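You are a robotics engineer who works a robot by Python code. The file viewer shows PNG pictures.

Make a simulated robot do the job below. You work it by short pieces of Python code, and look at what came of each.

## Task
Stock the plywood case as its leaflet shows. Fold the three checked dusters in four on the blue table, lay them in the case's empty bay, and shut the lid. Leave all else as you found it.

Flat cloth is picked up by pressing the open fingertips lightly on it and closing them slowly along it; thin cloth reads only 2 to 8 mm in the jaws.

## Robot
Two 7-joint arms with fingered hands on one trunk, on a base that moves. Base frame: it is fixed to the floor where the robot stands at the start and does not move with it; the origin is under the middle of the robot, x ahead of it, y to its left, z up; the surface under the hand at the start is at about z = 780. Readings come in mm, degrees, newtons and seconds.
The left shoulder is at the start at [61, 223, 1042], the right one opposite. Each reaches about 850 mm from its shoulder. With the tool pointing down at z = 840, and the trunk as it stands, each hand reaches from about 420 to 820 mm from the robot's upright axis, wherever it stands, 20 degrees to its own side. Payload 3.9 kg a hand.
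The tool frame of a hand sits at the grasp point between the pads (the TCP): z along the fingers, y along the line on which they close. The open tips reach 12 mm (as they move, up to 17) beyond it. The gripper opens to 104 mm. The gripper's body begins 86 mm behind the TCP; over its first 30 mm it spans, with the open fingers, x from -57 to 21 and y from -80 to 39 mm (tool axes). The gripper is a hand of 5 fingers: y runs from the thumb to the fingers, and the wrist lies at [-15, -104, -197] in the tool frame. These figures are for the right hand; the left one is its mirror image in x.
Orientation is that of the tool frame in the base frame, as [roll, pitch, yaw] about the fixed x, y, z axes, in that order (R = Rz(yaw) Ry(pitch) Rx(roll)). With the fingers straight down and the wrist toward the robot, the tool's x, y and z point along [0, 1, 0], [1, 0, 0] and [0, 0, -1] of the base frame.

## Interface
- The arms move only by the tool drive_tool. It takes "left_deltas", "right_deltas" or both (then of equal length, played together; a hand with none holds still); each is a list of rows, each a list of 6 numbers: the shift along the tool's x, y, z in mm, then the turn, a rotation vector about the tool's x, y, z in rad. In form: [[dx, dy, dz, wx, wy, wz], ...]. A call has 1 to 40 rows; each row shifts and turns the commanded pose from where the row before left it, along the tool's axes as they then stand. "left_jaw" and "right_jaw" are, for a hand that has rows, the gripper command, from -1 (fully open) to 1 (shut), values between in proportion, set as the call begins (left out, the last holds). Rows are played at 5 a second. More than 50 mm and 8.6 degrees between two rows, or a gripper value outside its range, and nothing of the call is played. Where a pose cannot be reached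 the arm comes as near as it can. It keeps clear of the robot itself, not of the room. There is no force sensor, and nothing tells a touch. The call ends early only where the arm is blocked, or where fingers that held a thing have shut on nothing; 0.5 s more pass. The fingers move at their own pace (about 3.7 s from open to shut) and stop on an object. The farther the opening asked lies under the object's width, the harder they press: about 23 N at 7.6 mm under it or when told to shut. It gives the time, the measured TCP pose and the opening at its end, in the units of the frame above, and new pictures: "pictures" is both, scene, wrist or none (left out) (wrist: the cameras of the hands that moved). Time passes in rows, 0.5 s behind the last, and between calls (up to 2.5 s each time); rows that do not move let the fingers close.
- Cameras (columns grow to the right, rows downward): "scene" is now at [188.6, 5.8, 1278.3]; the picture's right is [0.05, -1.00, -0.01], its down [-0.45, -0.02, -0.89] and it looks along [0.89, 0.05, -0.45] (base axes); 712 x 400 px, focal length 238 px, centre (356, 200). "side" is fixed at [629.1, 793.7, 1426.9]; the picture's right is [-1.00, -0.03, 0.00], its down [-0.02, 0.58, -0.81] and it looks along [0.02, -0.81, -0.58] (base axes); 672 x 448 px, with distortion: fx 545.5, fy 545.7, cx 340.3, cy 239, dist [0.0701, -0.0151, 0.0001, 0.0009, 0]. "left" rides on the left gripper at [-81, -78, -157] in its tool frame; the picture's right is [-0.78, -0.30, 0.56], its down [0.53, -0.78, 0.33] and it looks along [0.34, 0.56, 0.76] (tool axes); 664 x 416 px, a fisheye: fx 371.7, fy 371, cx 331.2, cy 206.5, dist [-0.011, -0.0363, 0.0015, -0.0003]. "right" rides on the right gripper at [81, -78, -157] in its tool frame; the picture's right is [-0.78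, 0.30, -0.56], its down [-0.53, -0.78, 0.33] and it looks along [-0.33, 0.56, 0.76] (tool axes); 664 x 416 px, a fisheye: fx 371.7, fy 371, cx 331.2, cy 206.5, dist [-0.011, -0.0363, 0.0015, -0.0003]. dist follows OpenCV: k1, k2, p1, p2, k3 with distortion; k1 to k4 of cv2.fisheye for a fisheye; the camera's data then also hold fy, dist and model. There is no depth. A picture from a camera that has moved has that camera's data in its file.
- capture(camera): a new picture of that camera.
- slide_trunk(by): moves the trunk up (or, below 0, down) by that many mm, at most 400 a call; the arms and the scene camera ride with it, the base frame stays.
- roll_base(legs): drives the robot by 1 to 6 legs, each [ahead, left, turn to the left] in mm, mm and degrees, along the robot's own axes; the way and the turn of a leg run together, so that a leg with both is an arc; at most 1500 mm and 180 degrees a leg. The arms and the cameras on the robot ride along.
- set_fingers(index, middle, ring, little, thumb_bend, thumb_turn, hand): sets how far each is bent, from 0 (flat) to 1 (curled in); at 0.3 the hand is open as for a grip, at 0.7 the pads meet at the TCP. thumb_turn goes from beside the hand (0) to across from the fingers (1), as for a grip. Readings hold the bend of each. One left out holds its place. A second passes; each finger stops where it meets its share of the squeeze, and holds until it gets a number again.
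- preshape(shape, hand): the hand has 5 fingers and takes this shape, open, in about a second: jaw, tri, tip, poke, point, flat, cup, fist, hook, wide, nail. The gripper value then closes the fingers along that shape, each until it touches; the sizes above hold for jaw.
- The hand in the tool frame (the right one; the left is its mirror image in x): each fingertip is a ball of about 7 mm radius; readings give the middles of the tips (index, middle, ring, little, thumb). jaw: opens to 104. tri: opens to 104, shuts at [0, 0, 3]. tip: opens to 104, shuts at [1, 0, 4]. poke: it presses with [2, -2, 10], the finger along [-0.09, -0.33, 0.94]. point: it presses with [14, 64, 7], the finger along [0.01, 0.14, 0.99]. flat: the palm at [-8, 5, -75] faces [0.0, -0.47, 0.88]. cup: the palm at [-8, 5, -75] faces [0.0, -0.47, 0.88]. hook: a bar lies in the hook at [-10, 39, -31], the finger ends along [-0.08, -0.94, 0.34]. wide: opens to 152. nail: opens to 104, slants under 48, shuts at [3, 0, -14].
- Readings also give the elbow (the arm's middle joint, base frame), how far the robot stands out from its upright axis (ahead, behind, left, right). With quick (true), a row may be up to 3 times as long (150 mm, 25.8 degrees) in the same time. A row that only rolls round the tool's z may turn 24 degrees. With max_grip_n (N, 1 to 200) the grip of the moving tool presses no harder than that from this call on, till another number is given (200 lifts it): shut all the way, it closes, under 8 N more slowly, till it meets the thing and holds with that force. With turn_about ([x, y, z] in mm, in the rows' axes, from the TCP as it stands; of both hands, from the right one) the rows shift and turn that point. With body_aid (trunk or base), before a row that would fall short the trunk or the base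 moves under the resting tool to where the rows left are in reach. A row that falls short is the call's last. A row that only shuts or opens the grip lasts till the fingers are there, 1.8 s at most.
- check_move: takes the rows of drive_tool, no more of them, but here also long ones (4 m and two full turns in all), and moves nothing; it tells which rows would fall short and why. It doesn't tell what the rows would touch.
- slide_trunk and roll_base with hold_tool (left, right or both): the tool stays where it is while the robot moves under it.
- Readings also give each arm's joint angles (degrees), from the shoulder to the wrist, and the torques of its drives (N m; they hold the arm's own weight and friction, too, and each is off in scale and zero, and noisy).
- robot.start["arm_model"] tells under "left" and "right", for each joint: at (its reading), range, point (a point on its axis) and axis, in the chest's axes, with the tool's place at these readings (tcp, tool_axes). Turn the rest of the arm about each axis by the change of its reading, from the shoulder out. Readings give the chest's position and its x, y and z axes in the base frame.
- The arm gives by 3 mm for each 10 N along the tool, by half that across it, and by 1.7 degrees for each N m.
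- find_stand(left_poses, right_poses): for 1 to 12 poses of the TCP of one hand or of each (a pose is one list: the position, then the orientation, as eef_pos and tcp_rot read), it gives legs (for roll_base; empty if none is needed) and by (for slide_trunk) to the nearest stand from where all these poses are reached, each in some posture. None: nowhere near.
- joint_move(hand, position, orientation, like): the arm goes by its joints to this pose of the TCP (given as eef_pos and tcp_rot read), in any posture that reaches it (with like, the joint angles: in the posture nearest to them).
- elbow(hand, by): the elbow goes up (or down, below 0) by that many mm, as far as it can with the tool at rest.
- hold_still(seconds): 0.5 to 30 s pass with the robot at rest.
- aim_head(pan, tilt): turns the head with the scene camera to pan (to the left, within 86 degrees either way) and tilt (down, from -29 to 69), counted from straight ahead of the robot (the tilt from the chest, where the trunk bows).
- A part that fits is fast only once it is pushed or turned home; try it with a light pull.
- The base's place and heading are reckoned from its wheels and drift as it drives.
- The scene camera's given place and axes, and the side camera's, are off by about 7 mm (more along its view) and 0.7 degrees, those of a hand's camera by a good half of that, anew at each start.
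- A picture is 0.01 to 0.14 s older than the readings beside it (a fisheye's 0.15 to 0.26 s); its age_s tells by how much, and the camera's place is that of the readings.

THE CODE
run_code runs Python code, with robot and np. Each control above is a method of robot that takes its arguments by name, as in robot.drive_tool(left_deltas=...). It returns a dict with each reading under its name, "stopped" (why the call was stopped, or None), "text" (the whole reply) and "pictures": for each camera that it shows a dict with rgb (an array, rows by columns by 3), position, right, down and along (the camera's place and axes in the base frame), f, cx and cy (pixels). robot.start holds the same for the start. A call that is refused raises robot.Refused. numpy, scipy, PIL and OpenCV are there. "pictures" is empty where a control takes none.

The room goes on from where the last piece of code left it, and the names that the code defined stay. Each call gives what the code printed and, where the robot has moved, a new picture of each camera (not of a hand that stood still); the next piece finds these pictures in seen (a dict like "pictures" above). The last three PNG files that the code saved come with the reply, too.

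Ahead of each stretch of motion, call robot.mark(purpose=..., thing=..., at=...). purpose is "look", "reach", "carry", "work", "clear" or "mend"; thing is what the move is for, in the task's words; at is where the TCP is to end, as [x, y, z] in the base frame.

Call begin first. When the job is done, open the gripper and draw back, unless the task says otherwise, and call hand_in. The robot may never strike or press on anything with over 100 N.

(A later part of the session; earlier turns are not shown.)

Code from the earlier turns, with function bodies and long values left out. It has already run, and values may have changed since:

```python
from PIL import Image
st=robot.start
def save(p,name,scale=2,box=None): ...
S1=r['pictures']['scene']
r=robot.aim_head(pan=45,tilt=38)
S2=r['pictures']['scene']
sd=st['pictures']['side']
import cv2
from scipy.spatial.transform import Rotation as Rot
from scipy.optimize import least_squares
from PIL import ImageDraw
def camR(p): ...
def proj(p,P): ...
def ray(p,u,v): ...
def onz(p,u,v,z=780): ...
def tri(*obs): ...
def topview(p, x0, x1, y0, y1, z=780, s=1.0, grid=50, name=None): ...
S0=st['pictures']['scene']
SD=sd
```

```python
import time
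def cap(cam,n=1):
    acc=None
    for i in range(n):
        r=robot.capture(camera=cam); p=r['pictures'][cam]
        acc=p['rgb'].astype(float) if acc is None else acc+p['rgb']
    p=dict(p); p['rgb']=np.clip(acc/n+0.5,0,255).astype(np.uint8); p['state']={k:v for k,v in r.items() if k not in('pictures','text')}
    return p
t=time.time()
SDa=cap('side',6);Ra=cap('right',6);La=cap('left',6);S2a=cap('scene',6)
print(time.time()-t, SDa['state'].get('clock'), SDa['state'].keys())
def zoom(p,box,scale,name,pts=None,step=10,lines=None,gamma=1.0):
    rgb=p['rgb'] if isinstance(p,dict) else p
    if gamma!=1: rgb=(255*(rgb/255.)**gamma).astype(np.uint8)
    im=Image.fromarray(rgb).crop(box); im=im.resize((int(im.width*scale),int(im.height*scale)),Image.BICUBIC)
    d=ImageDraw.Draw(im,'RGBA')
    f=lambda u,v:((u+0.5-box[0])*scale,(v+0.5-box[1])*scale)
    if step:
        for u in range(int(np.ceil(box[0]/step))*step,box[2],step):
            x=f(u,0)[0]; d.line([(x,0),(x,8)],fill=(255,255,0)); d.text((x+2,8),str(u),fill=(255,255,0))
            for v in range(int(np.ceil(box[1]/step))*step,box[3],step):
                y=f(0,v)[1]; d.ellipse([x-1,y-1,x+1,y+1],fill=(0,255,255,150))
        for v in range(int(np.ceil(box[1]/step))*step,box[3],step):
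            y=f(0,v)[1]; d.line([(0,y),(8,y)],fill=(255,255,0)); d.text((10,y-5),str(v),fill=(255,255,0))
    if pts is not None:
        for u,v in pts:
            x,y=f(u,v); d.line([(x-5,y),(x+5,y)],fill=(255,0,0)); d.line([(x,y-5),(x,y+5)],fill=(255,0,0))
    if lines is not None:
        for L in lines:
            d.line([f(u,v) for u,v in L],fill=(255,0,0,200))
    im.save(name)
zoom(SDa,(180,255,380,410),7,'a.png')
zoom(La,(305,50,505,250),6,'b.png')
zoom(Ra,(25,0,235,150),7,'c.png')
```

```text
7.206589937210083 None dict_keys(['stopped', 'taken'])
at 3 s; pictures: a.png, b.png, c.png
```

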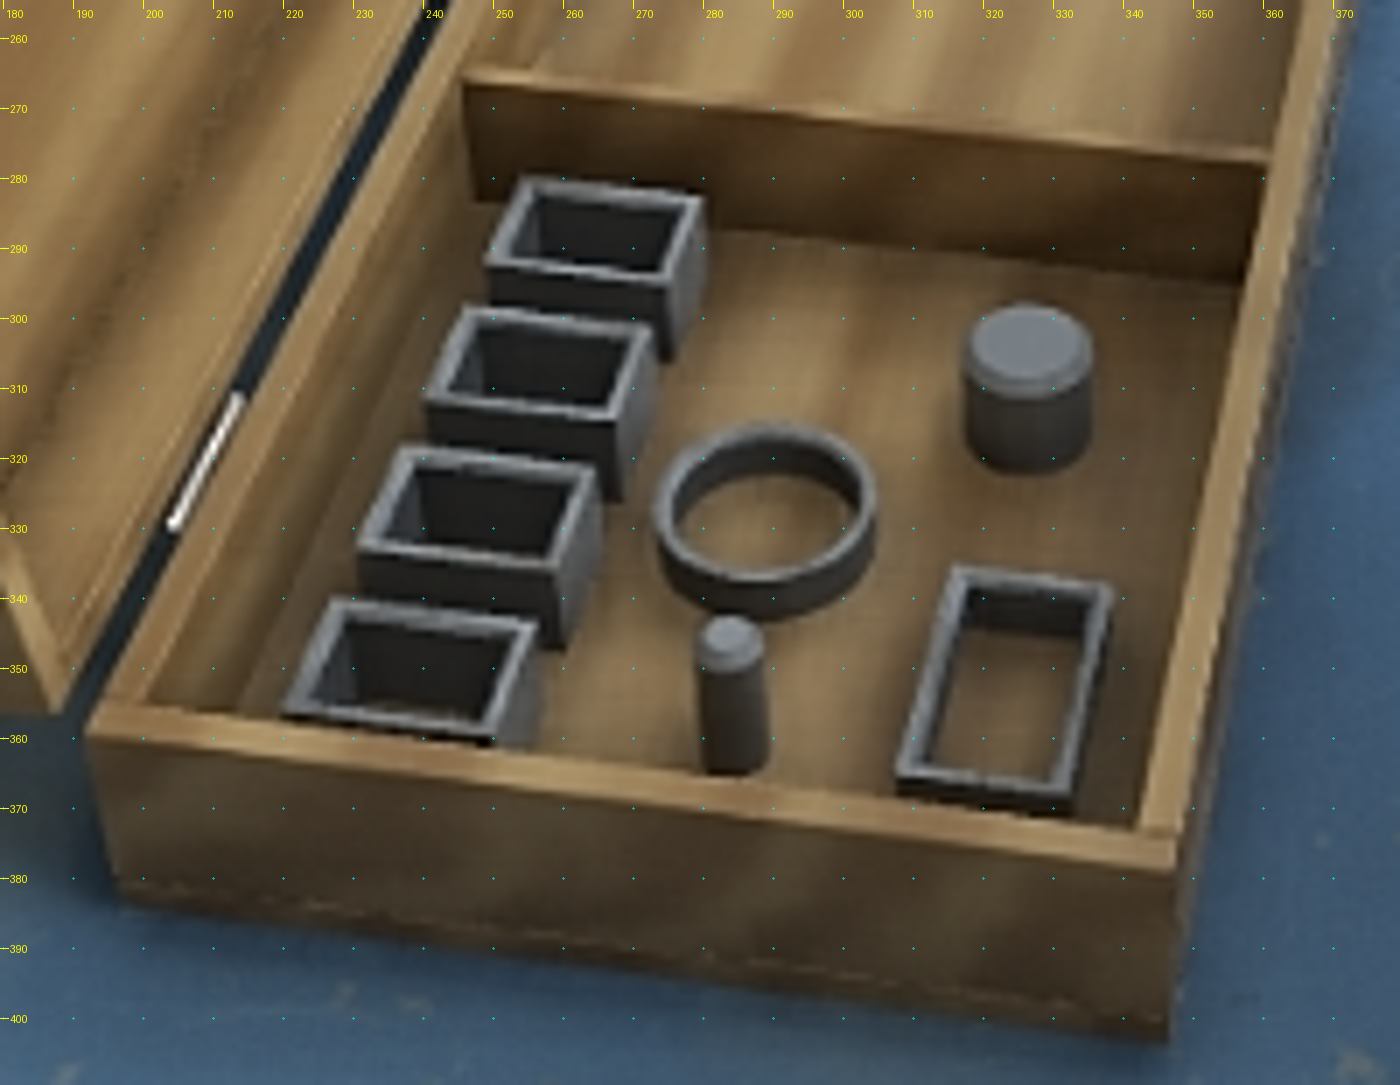

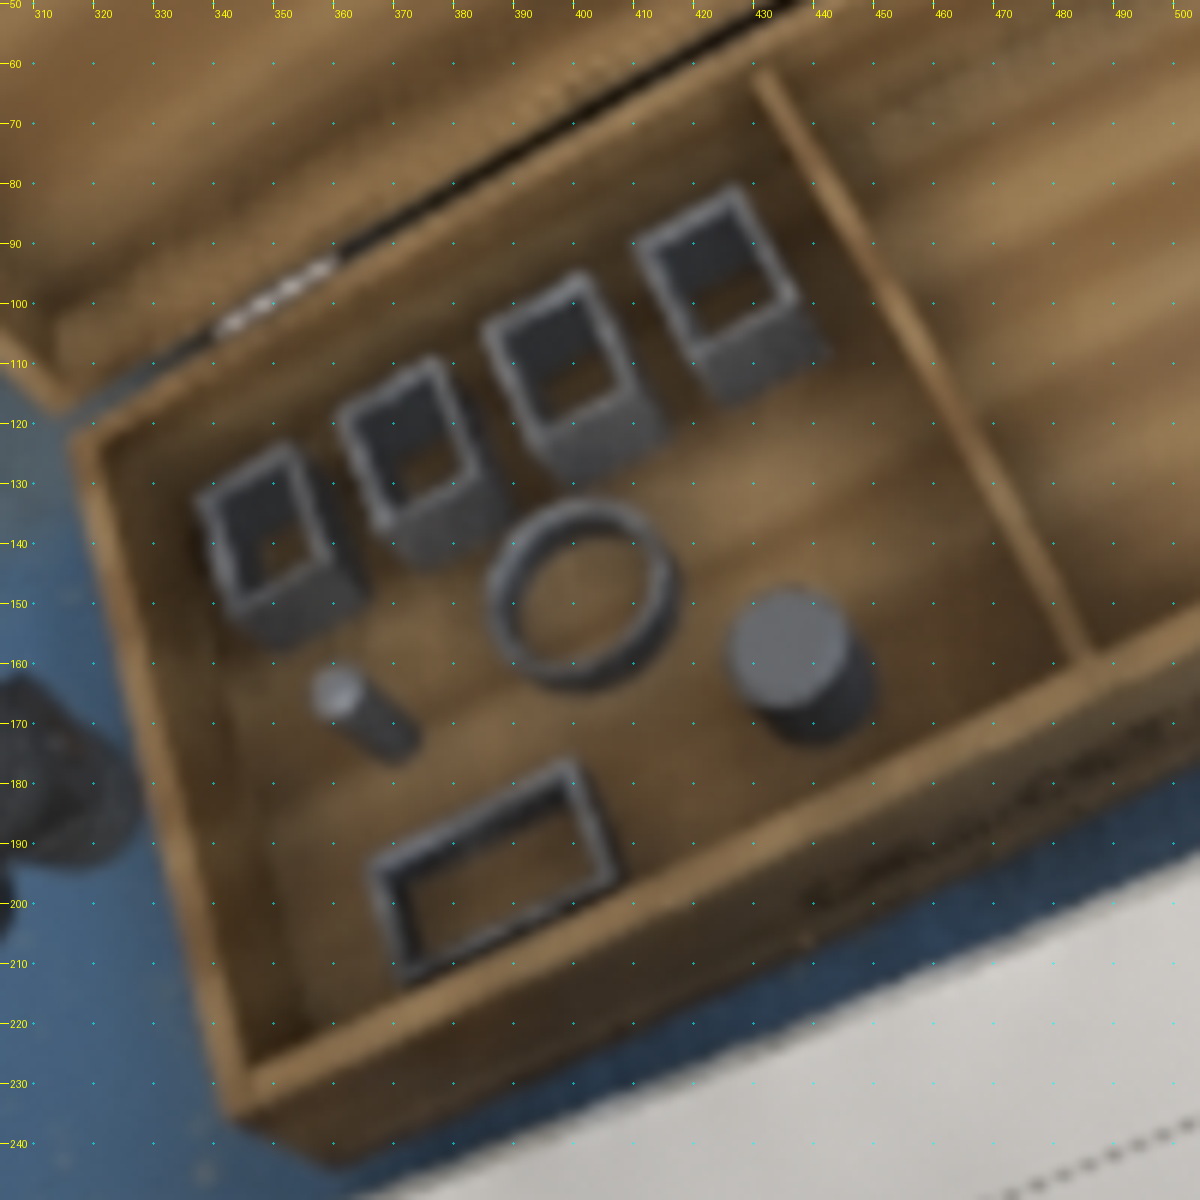

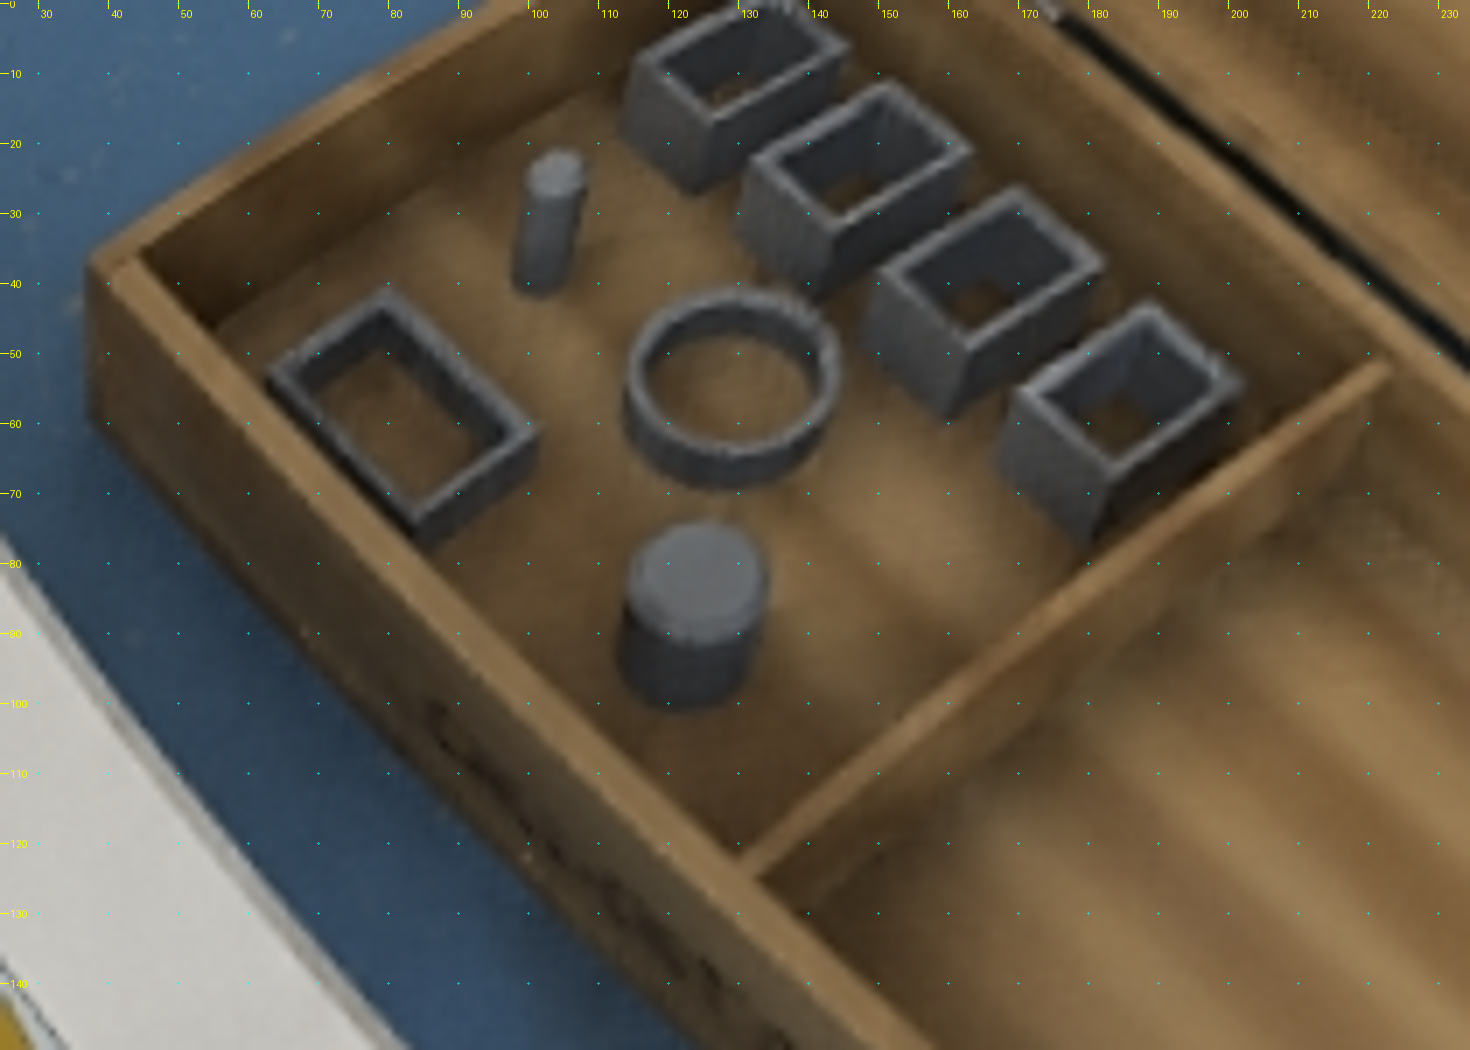

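```python
zoom(SDa,(90,80,400,370),4,'a.png',step=20)
zoom(La,(200,0,664,260),3.5,'b.png',step=20)
zoom(Ra,(0,0,460,416),3,'c.png',step=20)
```

```text
at 3 s; pictures: a.png, b.png, c.png
```

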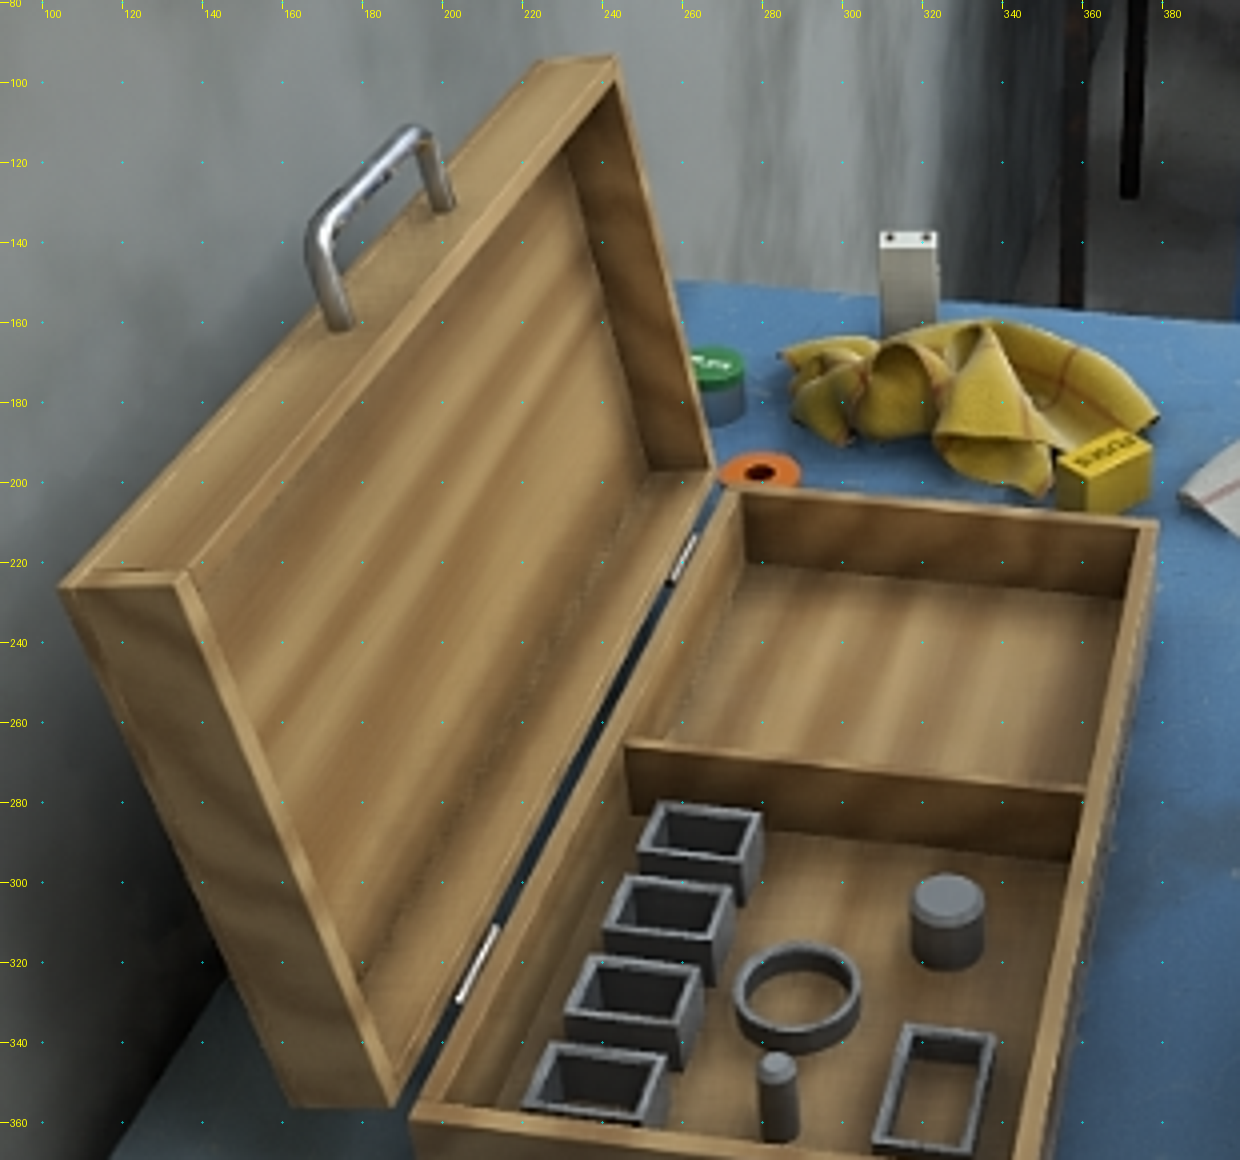

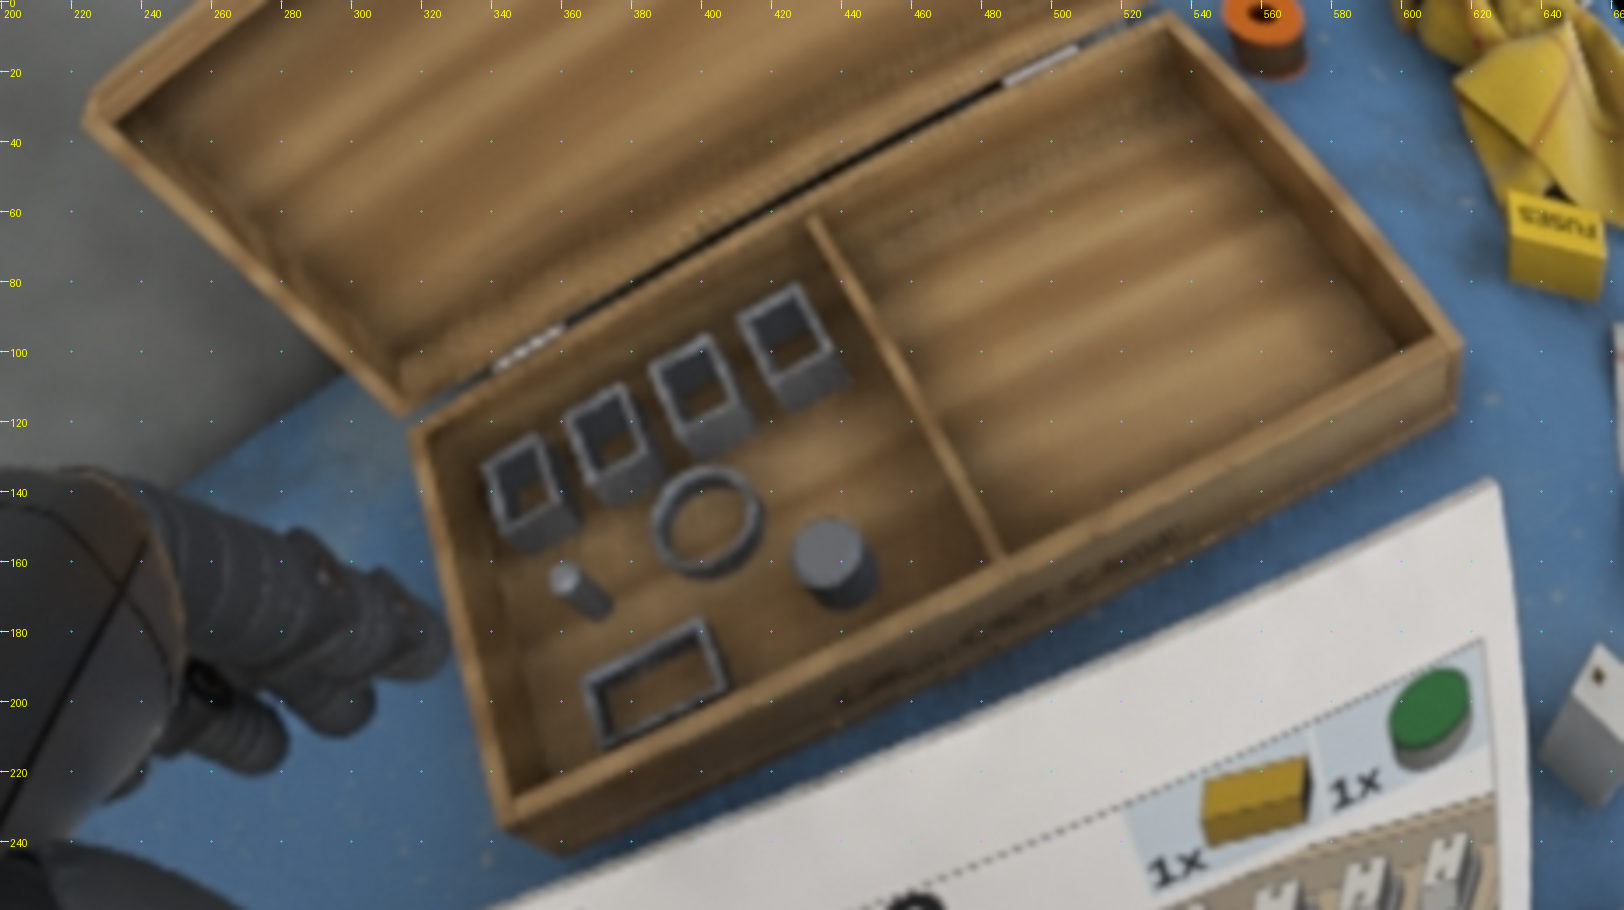

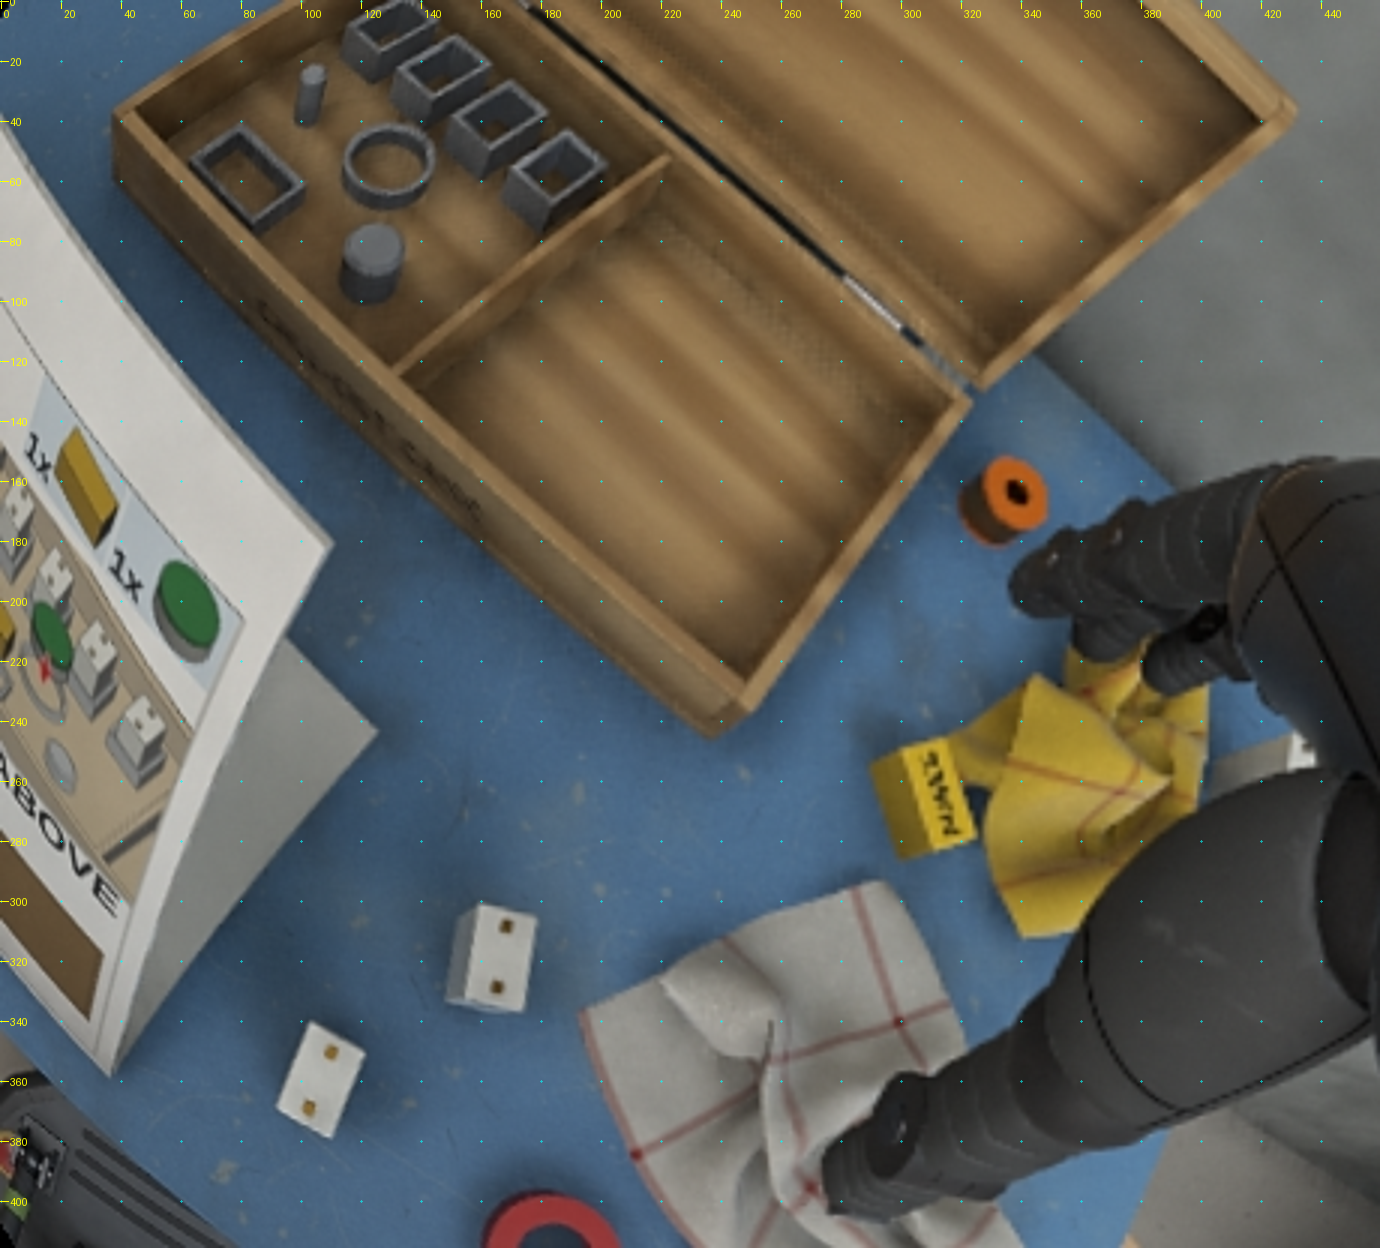

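```python
zoom(S0,(260,135,560,400),5,'a.png',step=20)
zoom(S1,(270,80,560,310),5,'b.png',step=10)
zoom(SDa,(380,140,580,448),4,'c.png',step=20)
```

```text
at 3 s; pictures: a.png, b.png, c.png
```

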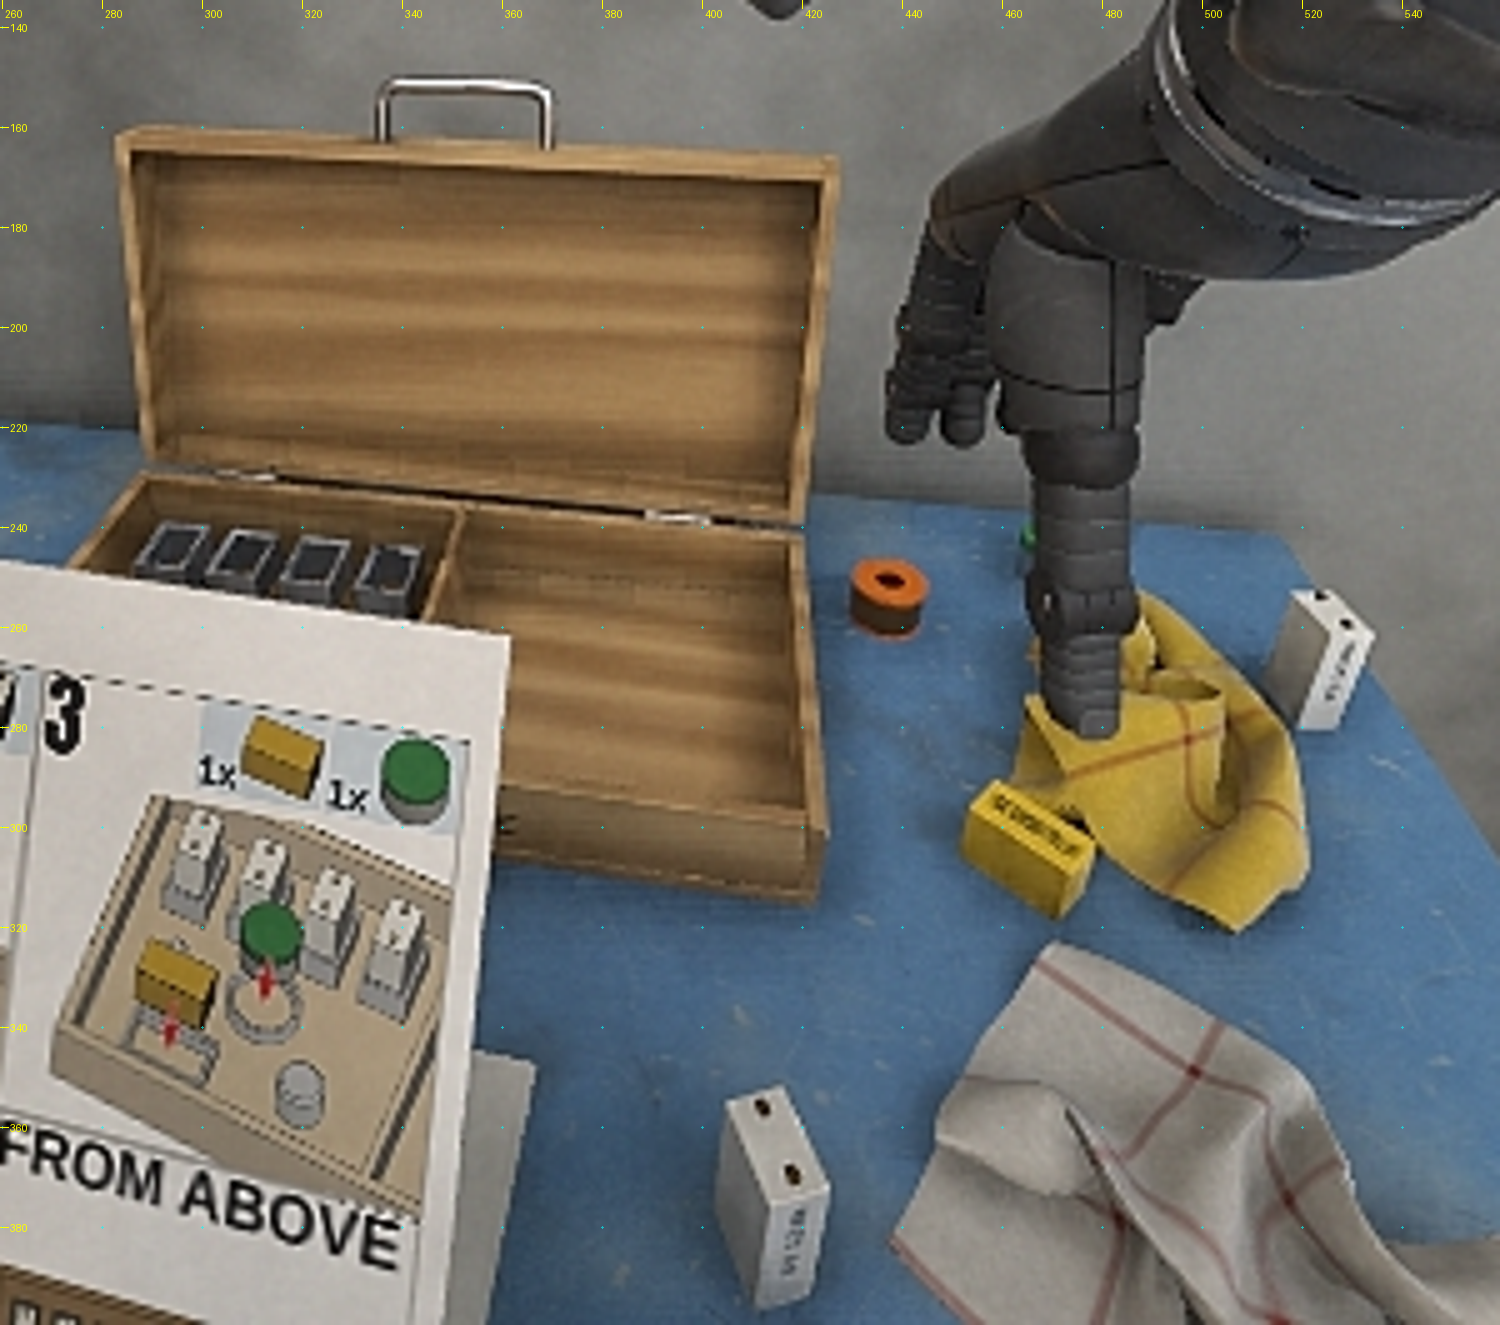

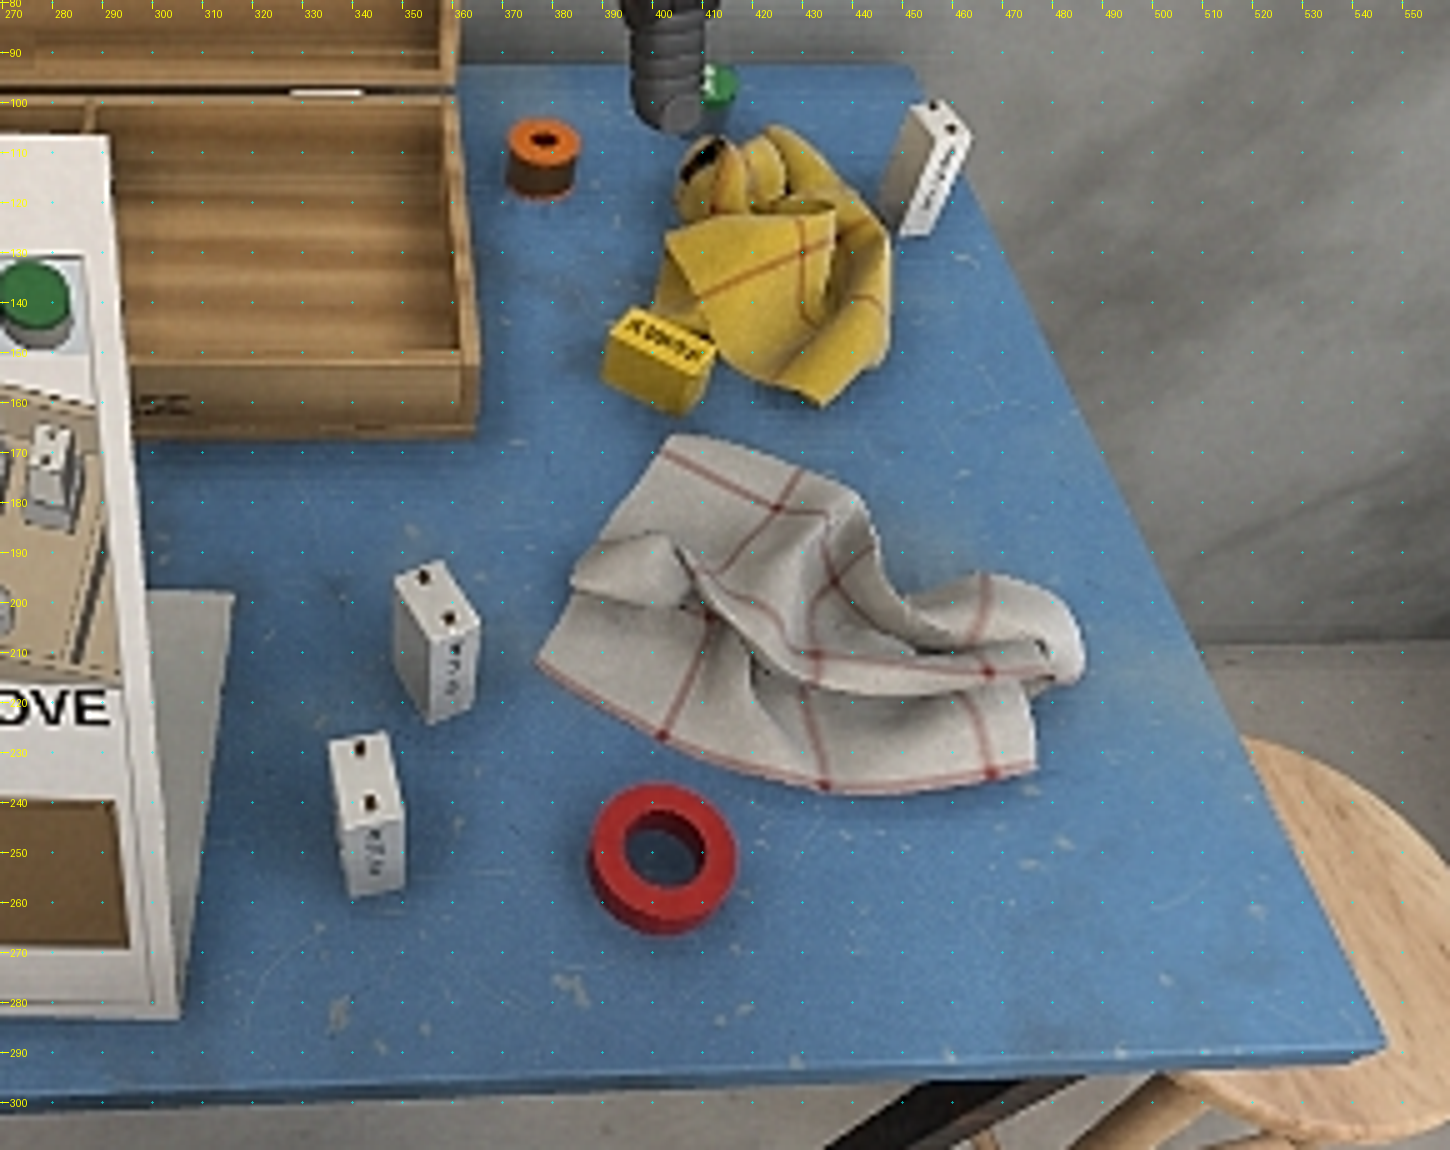

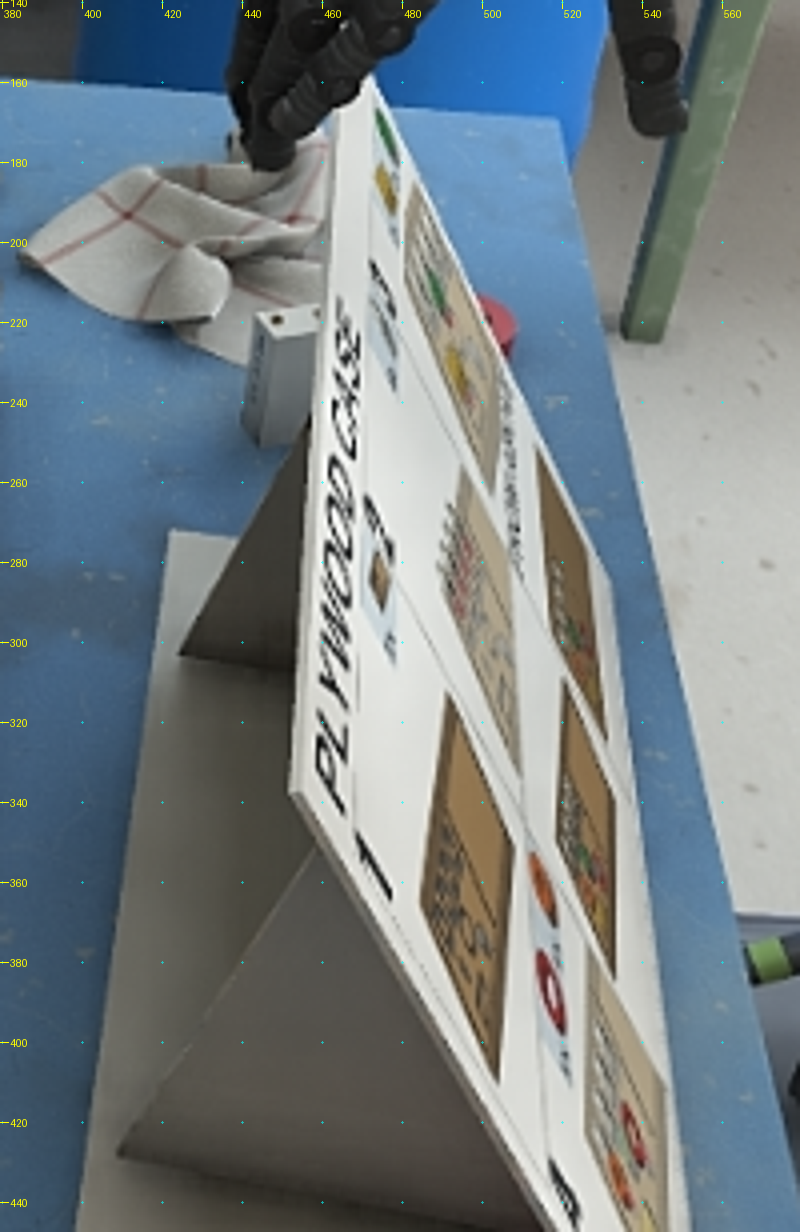

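```python
OBS=[]  # (picture dict, camname, landmark, u, v, sigma)
def addobs(p,cam,box,sc,d,sig=0.6):
    for k,(x,y) in d.items(): OBS.append((p,cam,k,x/sc+box[0]-0.5,y/sc+box[1]-0.5,sig))
addobs(SDa,'side',(180,255),7,dict(FLt=(1175,868),FLb=(1168,1041),BLt=(87,731),S4=(594.5,229.8),S3=(538.5,363.3),S2=(478,507),S1=(411,667.8),ring=(765.5,503),peg=(1027,342),pin=(730,635),fh=(1007.5,679.8)))
addobs(La,'left',(305,50),6,dict(S1=(263.8,528.5),S2=(408.8,445),S3=(558.5,357),S4=(714.8,269.8),ring=(580,587),peg=(788,647),pin=(337,690),fh=(490.5,871.5),BLt=(67,430),FLt=(222,1115),FLb=(340,1168)))
addobs(Ra,'right',(25,0),7,dict(S1=(740,54),S2=(861.5,154.5),S3=(991.5,266),S4=(1128,388),ring=(733,371),peg=(699,572),pin=(557,170),fh=(403.5,403),FLt=(88,262),FLb=(90,420)))
addobs(SDa,'side',(90,80),4,dict(FRt=(1158,521),BRt=(724,487),spool=(760,472),lidL=(178,584),lidR=(617,57),Cf=(890,237),Cn=(926,237)))
addobs(La,'left',(200,0),3.5,dict(FRt=(1463,345),FRb=(1452,410),BRt=(1168,12),spool=(1258,12),lidL=(82,123),lfR=(1497,483),Af=(1598,676)))
addobs(Ra,'right',(0,0),3,dict(FRt=(750,711),FRb=(712,740),BRt=(972,402),spool=(1017,491),lidR=(1297,112),lfR=(333,545),lfB=(378,733),Af=(506,926),An=(497,987),Bf=(331,1052),Bn=(309,1108),w1=(899,1022),w2=(636,1154)))
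addobs(S0,'scene',(260,135),5,dict(FRt=(827,835),FRb=(816,903),BRt=(803,535),spool=(889,580),lidL=(116,142),lidR=(838,165),lfR=(510,637),lfB=(534,1064),Af=(762,1107),An=(792,1173),w1=(1195,1070),Cf=(1321,596),Cn=(1346,623),S1=(174,545),S2=(243,552),S3=(315,560),S4=(391,568)))
addobs(S1,'scene',(270,80),5,dict(FRt=(479,362),FRb=(476,436),BRt=(457,97),spool=(544,139),lfR=(109,136),lfB=(235,595),Af=(424,577),An=(449,617),Bf=(360,748),Bn=(370,803),w1=(777,508),w2=(662,735),Cf=(933,105),Cn=(951,128),tFR=(1386,1044)))
addobs(SDa,'side',(380,140),4,dict(lfR=(372,77),lfL=(298,793),lfB=(171,530),Af=(277,320),w1=(128,215),tFR=(558,120)))
addobs(S2,'scene',(0,0),2.4,dict(lfR=(1496,450),lfL=(892,220),lidL=(1250,103),Af=(1468,771),An=(1474,809),Bf=(1354,828),Bn=(1344,862),FRb=(1550,702)),0.8)
addobs(S0,'scene',(90,210),4,dict(lfL=(172,73)))
CAL={c:np.zeros(6) for c in('scene','side','left','right')}
def corr(p,cam,cal=None):
    c=(CAL if cal is None else cal)[cam]; R=camR(p); q=dict(p)
    q['position']=p['position']+R@c[:3]; R2=R@Rot.from_rotvec(c[3:]).as_matrix()
    q['right'],q['down'],q['along']=R2.T
    return q
LM={}
def BA(verbose=True):
    names=sorted({o[2] for o in OBS}); names=[n for n in names if sum(o[2]==n for o in OBS)>=2]
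    obs=[o for o in OBS if o[2] in names]
    X0=[tri(*[(corr(o[0],o[1]),o[3],o[4]) for o in obs if o[2]==n])[0] for n in names]
    cams=list(CAL); idx={n:i for i,n in enumerate(names)}
    groups={}
    for o in obs: groups.setdefault(id(o[0]),[]).append(o)
    sg={'scene':(5,0.008),'side':(5,0.008),'left':(2.5,0.0045),'right':(2.5,0.0045)}
    def res(x):
        cal={c:x[6*i:6*i+6] for i,c in enumerate(cams)}; X=x[24:].reshape(-1,3); out=[]
        for g in groups.values():
            q=corr(g[0][0],g[0][1],cal)
            out.append(((proj(q,X[[idx[o[2]] for o in g]])-np.array([[o[3],o[4]] for o in g]))/np.array([[o[5]] for o in g])).ravel())
        for c in cams: out.append(cal[c][:3]/sg[c][0]); out.append(cal[c][3:]/sg[c][1])
        return np.concatenate(out)
    x0=np.concatenate([CAL[c] for c in cams]+X0)
    s=least_squares(res,x0,loss='soft_l1',x_scale='jac')
    for i,c in enumerate(cams): CAL[c]=s.x[6*i:6*i+6]
    cov=np.linalg.inv(s.jac.T@s.jac); sd_=np.sqrt(np.diag(cov))
    for n in names: LM[n]=s.x[24:].reshape(-1,3)[idx[n]]
    r=res(s.x); k=0
    if verbose:
        for c in cams: print(c,CAL[c][:3].round(1),np.degrees(CAL[c][3:]).round(2))
        for n in names: print(n,LM[n].round(1),sd_[24:].reshape(-1,3)[idx[n]].round(1))
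    for g in groups.values():
        for o in g:
            e=r[k:k+2]*o[5];k+=2
            if np.hypot(*e)>1.5: print('big',o[1],o[2],e.round(1))
    print('rms',np.sqrt(np.mean(r[:k]**2)))
BA()
```

```text
scene [1.1 3.5 1.7] [ 0.48 -0.18  0.49]
side [-0.5 -0.7  0.9] [-0.02  0.61 -0.35]
left [-2.8  0.9  3.6] [-0.44 -0.06  0.12]
right [-2.4 -0.4 -5.5] [ 0.39  0.27 -0.07]
Af [436.4 -70.4 854.6] [2.6 1.3 3.8]
An [415.8 -76.7 854.2] [2.5 1.4 4.1]
BLt [841.7 271.8 839.9] [4.3 2.4 3.2]
BRt [ 784.4 -151.5  836.8] [4.5 2.2 3.6]
Bf [365.6 -34.8 853.4] [2.2 1.2 4.2]
Bn [343.8 -35.4 854.3] [2.  1.2 4.3]
Cf [ 716.1 -410.6  853.3] [4.6 3.9 4.1]
Cn [ 694.5 -411.4  853.2] [4.5 4.  4.1]
FLb [624.7 300.9 787.8] [3.4 2.2 3.4]
FLt [624.3 301.4 840.3] [3.3 2.3 3.3]
FRb [ 565.8 -120.8  792. ] [3.9 2.  5. ]
FRt [ 564.2 -119.7  841. ] [3.4 1.8 3.9]
S1 [784.5 237.2 821.2] [4.  2.1 3.2]
S2 [777.8 190.9 821.9] [4.  2.  3.2]
S3 [771.4 144.6 822.1] [4.  1.9 3.2]
S4 [764.6  97.9 822.2] [4.  1.8 3.3]
fh [660.1 226.5 809.9] [3.5 2.  3.3]
lfB [487.8   6.8 789.1] [2.9 1.4 4. ]
lfL [ 525.2  423.9 1048.4] [2.6 2.6 2.1]
lfR [ 447.5   13.4 1048.2] [2.4 1.1 2.4]
lidL [ 878.   266.2 1059.9] [4.  2.2 2.3]
lidR [ 818.4 -153.5 1063.1] [4.1 2.3 3.1]
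peg [658.5 136.5 824. ] [3.6 1.8 3.4]
pin [716.9 235.9 831.2] [3.7 2.  3.2]
ring [716.9 173.6 808. ] [3.8 1.9 3.3]
spool [ 773.5 -203.   814.1] [4.5 2.5 3.8]
tFR [ 216.6 -389.8  791.9] [1.7 6.2 7.3]
w1 [ 486.8 -249.1  803.8] [3.2 2.7 4.6]
w2 [ 385.5 -165.2  788.8] [2.5 2.3 5.8]
big side lfR [ -7.1 -13. ]
big right lidR [-1.5  0.7]
big scene lidL [ 0.3 -1.6]
rms 1.7836556664538
at 3 s; pictures: none, as the robot has not moved
```

```python
OBS[:]=[o for o in OBS if not(o[1]=='side' and o[2]=='lfR')]
BA(False)
print({k:LM[k].round(1).tolist() for k in ['FLb','FRb','S1','S4','Af','Bf','Cf','lfR','lfL','tFR','w2']})
AM=st['arm_model']
def fk(hand,q):
    m=AM[hand]; R=np.eye(3); t=np.zeros(3); pts=[];axs=[]
    for i in range(7):
        p=np.array(m['point'][i]);a=np.array(m['axis'][i]);a=a/np.linalg.norm(a)
        pts.append(R@p+t);axs.append(R@a)
        Ri=Rot.from_rotvec(a*np.radians(q[i]-m['at'][i])).as_matrix()
        t=R@(p-Ri@p)+t; R=R@Ri
    return R@np.array(m['tcp'])+t, R@np.array(m['tool_axes']).T, np.array(pts), np.array(axs)
CH=np.array(st['chest axes']).T; CP=np.array(st['chest position'])
for h in('left','right'):
    p,R,pts,_=fk(h,AM[h]['at']); print(h,CH@p+CP,(CH@R).round(2),(pts@CH.T+CP).round(0))
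    print([np.linalg.norm(pts[i+1]-pts[i]).round(0) for i in range(6)])
for z in(0,150,250,300): print(z,onz(S1,355,337,z).round(0),onz(S1,279,398,z).round(0),onz(S1,428,398,z).round(0))
print('table legs',onz(S1,419,328,0).round(0),onz(S1,221,364,0).round(0),onz(S1,160,335,0).round(0))
print('white table corner',onz(S2,313,227,750).round(0),onz(S2,343,324,0).round(0),onz(S2,329,268,0).round(0))
def fs(**k):
    r=robot.find_stand(**k); print(r['text'])
fs(right_poses=[[785,237,850,180,0,82],[765,98,850,180,0,82]])
fs(right_poses=[[355,-35,845,180,0,90],[426,-73,845,180,0,106]])
fs(right_poses=[[785,237,850,180,0,82],[426,-73,845,180,0,106]])
fs(right_poses=[[785,237,850,180,0,82],[705,-411,845,180,0,92]])
fs(left_poses=[[785,237,850,180,0,82],[765,98,850,180,0,82]])
```

```text
big side lidR [-0.2 -1.7]
big right lidR [-1.5  0.7]
big scene lidL [ 0.4 -1.5]
rms 0.54735898373998
{'FLb': [626.0, 301.4, 787.0], 'FRb': [567.6, -120.9, 790.0], 'S1': [785.4, 237.5, 820.9], 'S4': [765.6, 98.3, 821.7], 'Af': [438.0, -70.7, 852.2], 'Bf': [366.7, -34.9, 851.4], 'Cf': [717.1, -410.6, 852.5], 'lfR': [449.3, 13.4, 1046.9], 'lfL': [525.9, 425.5, 1047.5], 'tFR': [217.4, -393.8, 786.2], 'w2': [386.8, -165.7, 786.5]}
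left [ 452.78191  194.7117  1104.41101] [[-0.  1. -0.]
 [ 1.  0. -0.]
 [-0. -0. -1.]] [[  61.  153. 1042.]
 [  61.  223. 1042.]
 [ 113.  299. 1077.]
 [ 245.  462. 1170.]
 [ 288.  388. 1220.]
 [ 349.  210. 1302.]
 [ 382.  210. 1258.]]
[np.float64(70.0), np.float64(98.0), np.float64(230.0), np.float64(99.0), np.float64(206.0), np.float64(55.0)]
right [ 452.89556 -113.39651 1084.5881 ] [[ 0.  1.  0.]
 [ 1. -0.  0.]
 [ 0.  0. -1.]] [[  61. -154. 1042.]
 [  61. -223. 1042.]
 [ 131. -283. 1078.]
 [ 301. -406. 1170.]
 [ 327. -321. 1213.]
 [ 348. -128. 1282.]
 [ 381. -128. 1238.]]
[np.float64(70.0), np.float64(98.0), np.float64(230.0), np.float64(99.0), np.float64(206.0), np.float64(55.0)]
0 [263. -67.   0.] [106. 266.   0.] [   2. -321.    0.]
150 [251. -61. 150.] [113. 232. 150.] [  22. -284.  150.]
250 [243. -56. 250.] [118. 209. 250.] [  35. -259.  250.]
300 [239. -54. 300.] [120. 198. 300.] [  41. -247.  300.]
table legs [ 248. -366.    0.] [261. 506.   0.] [416. 784.   0.]
white table corner [309. 481. 750.] [268. 498.   0.] [422. 783.   0.]
legs: [[225.0, 150.0, 0.0]]
by: 0.0
legs: []
by: 0.0
legs: [[300.0, 225.0, 0.0]]
by: 200.0
legs: [[225.0, 150.0, 0.0]]
by: 0.0
legs: [[150.0, 0.0, 0.0]]
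by: 0.0
at 3 s; pictures: scene, side
```

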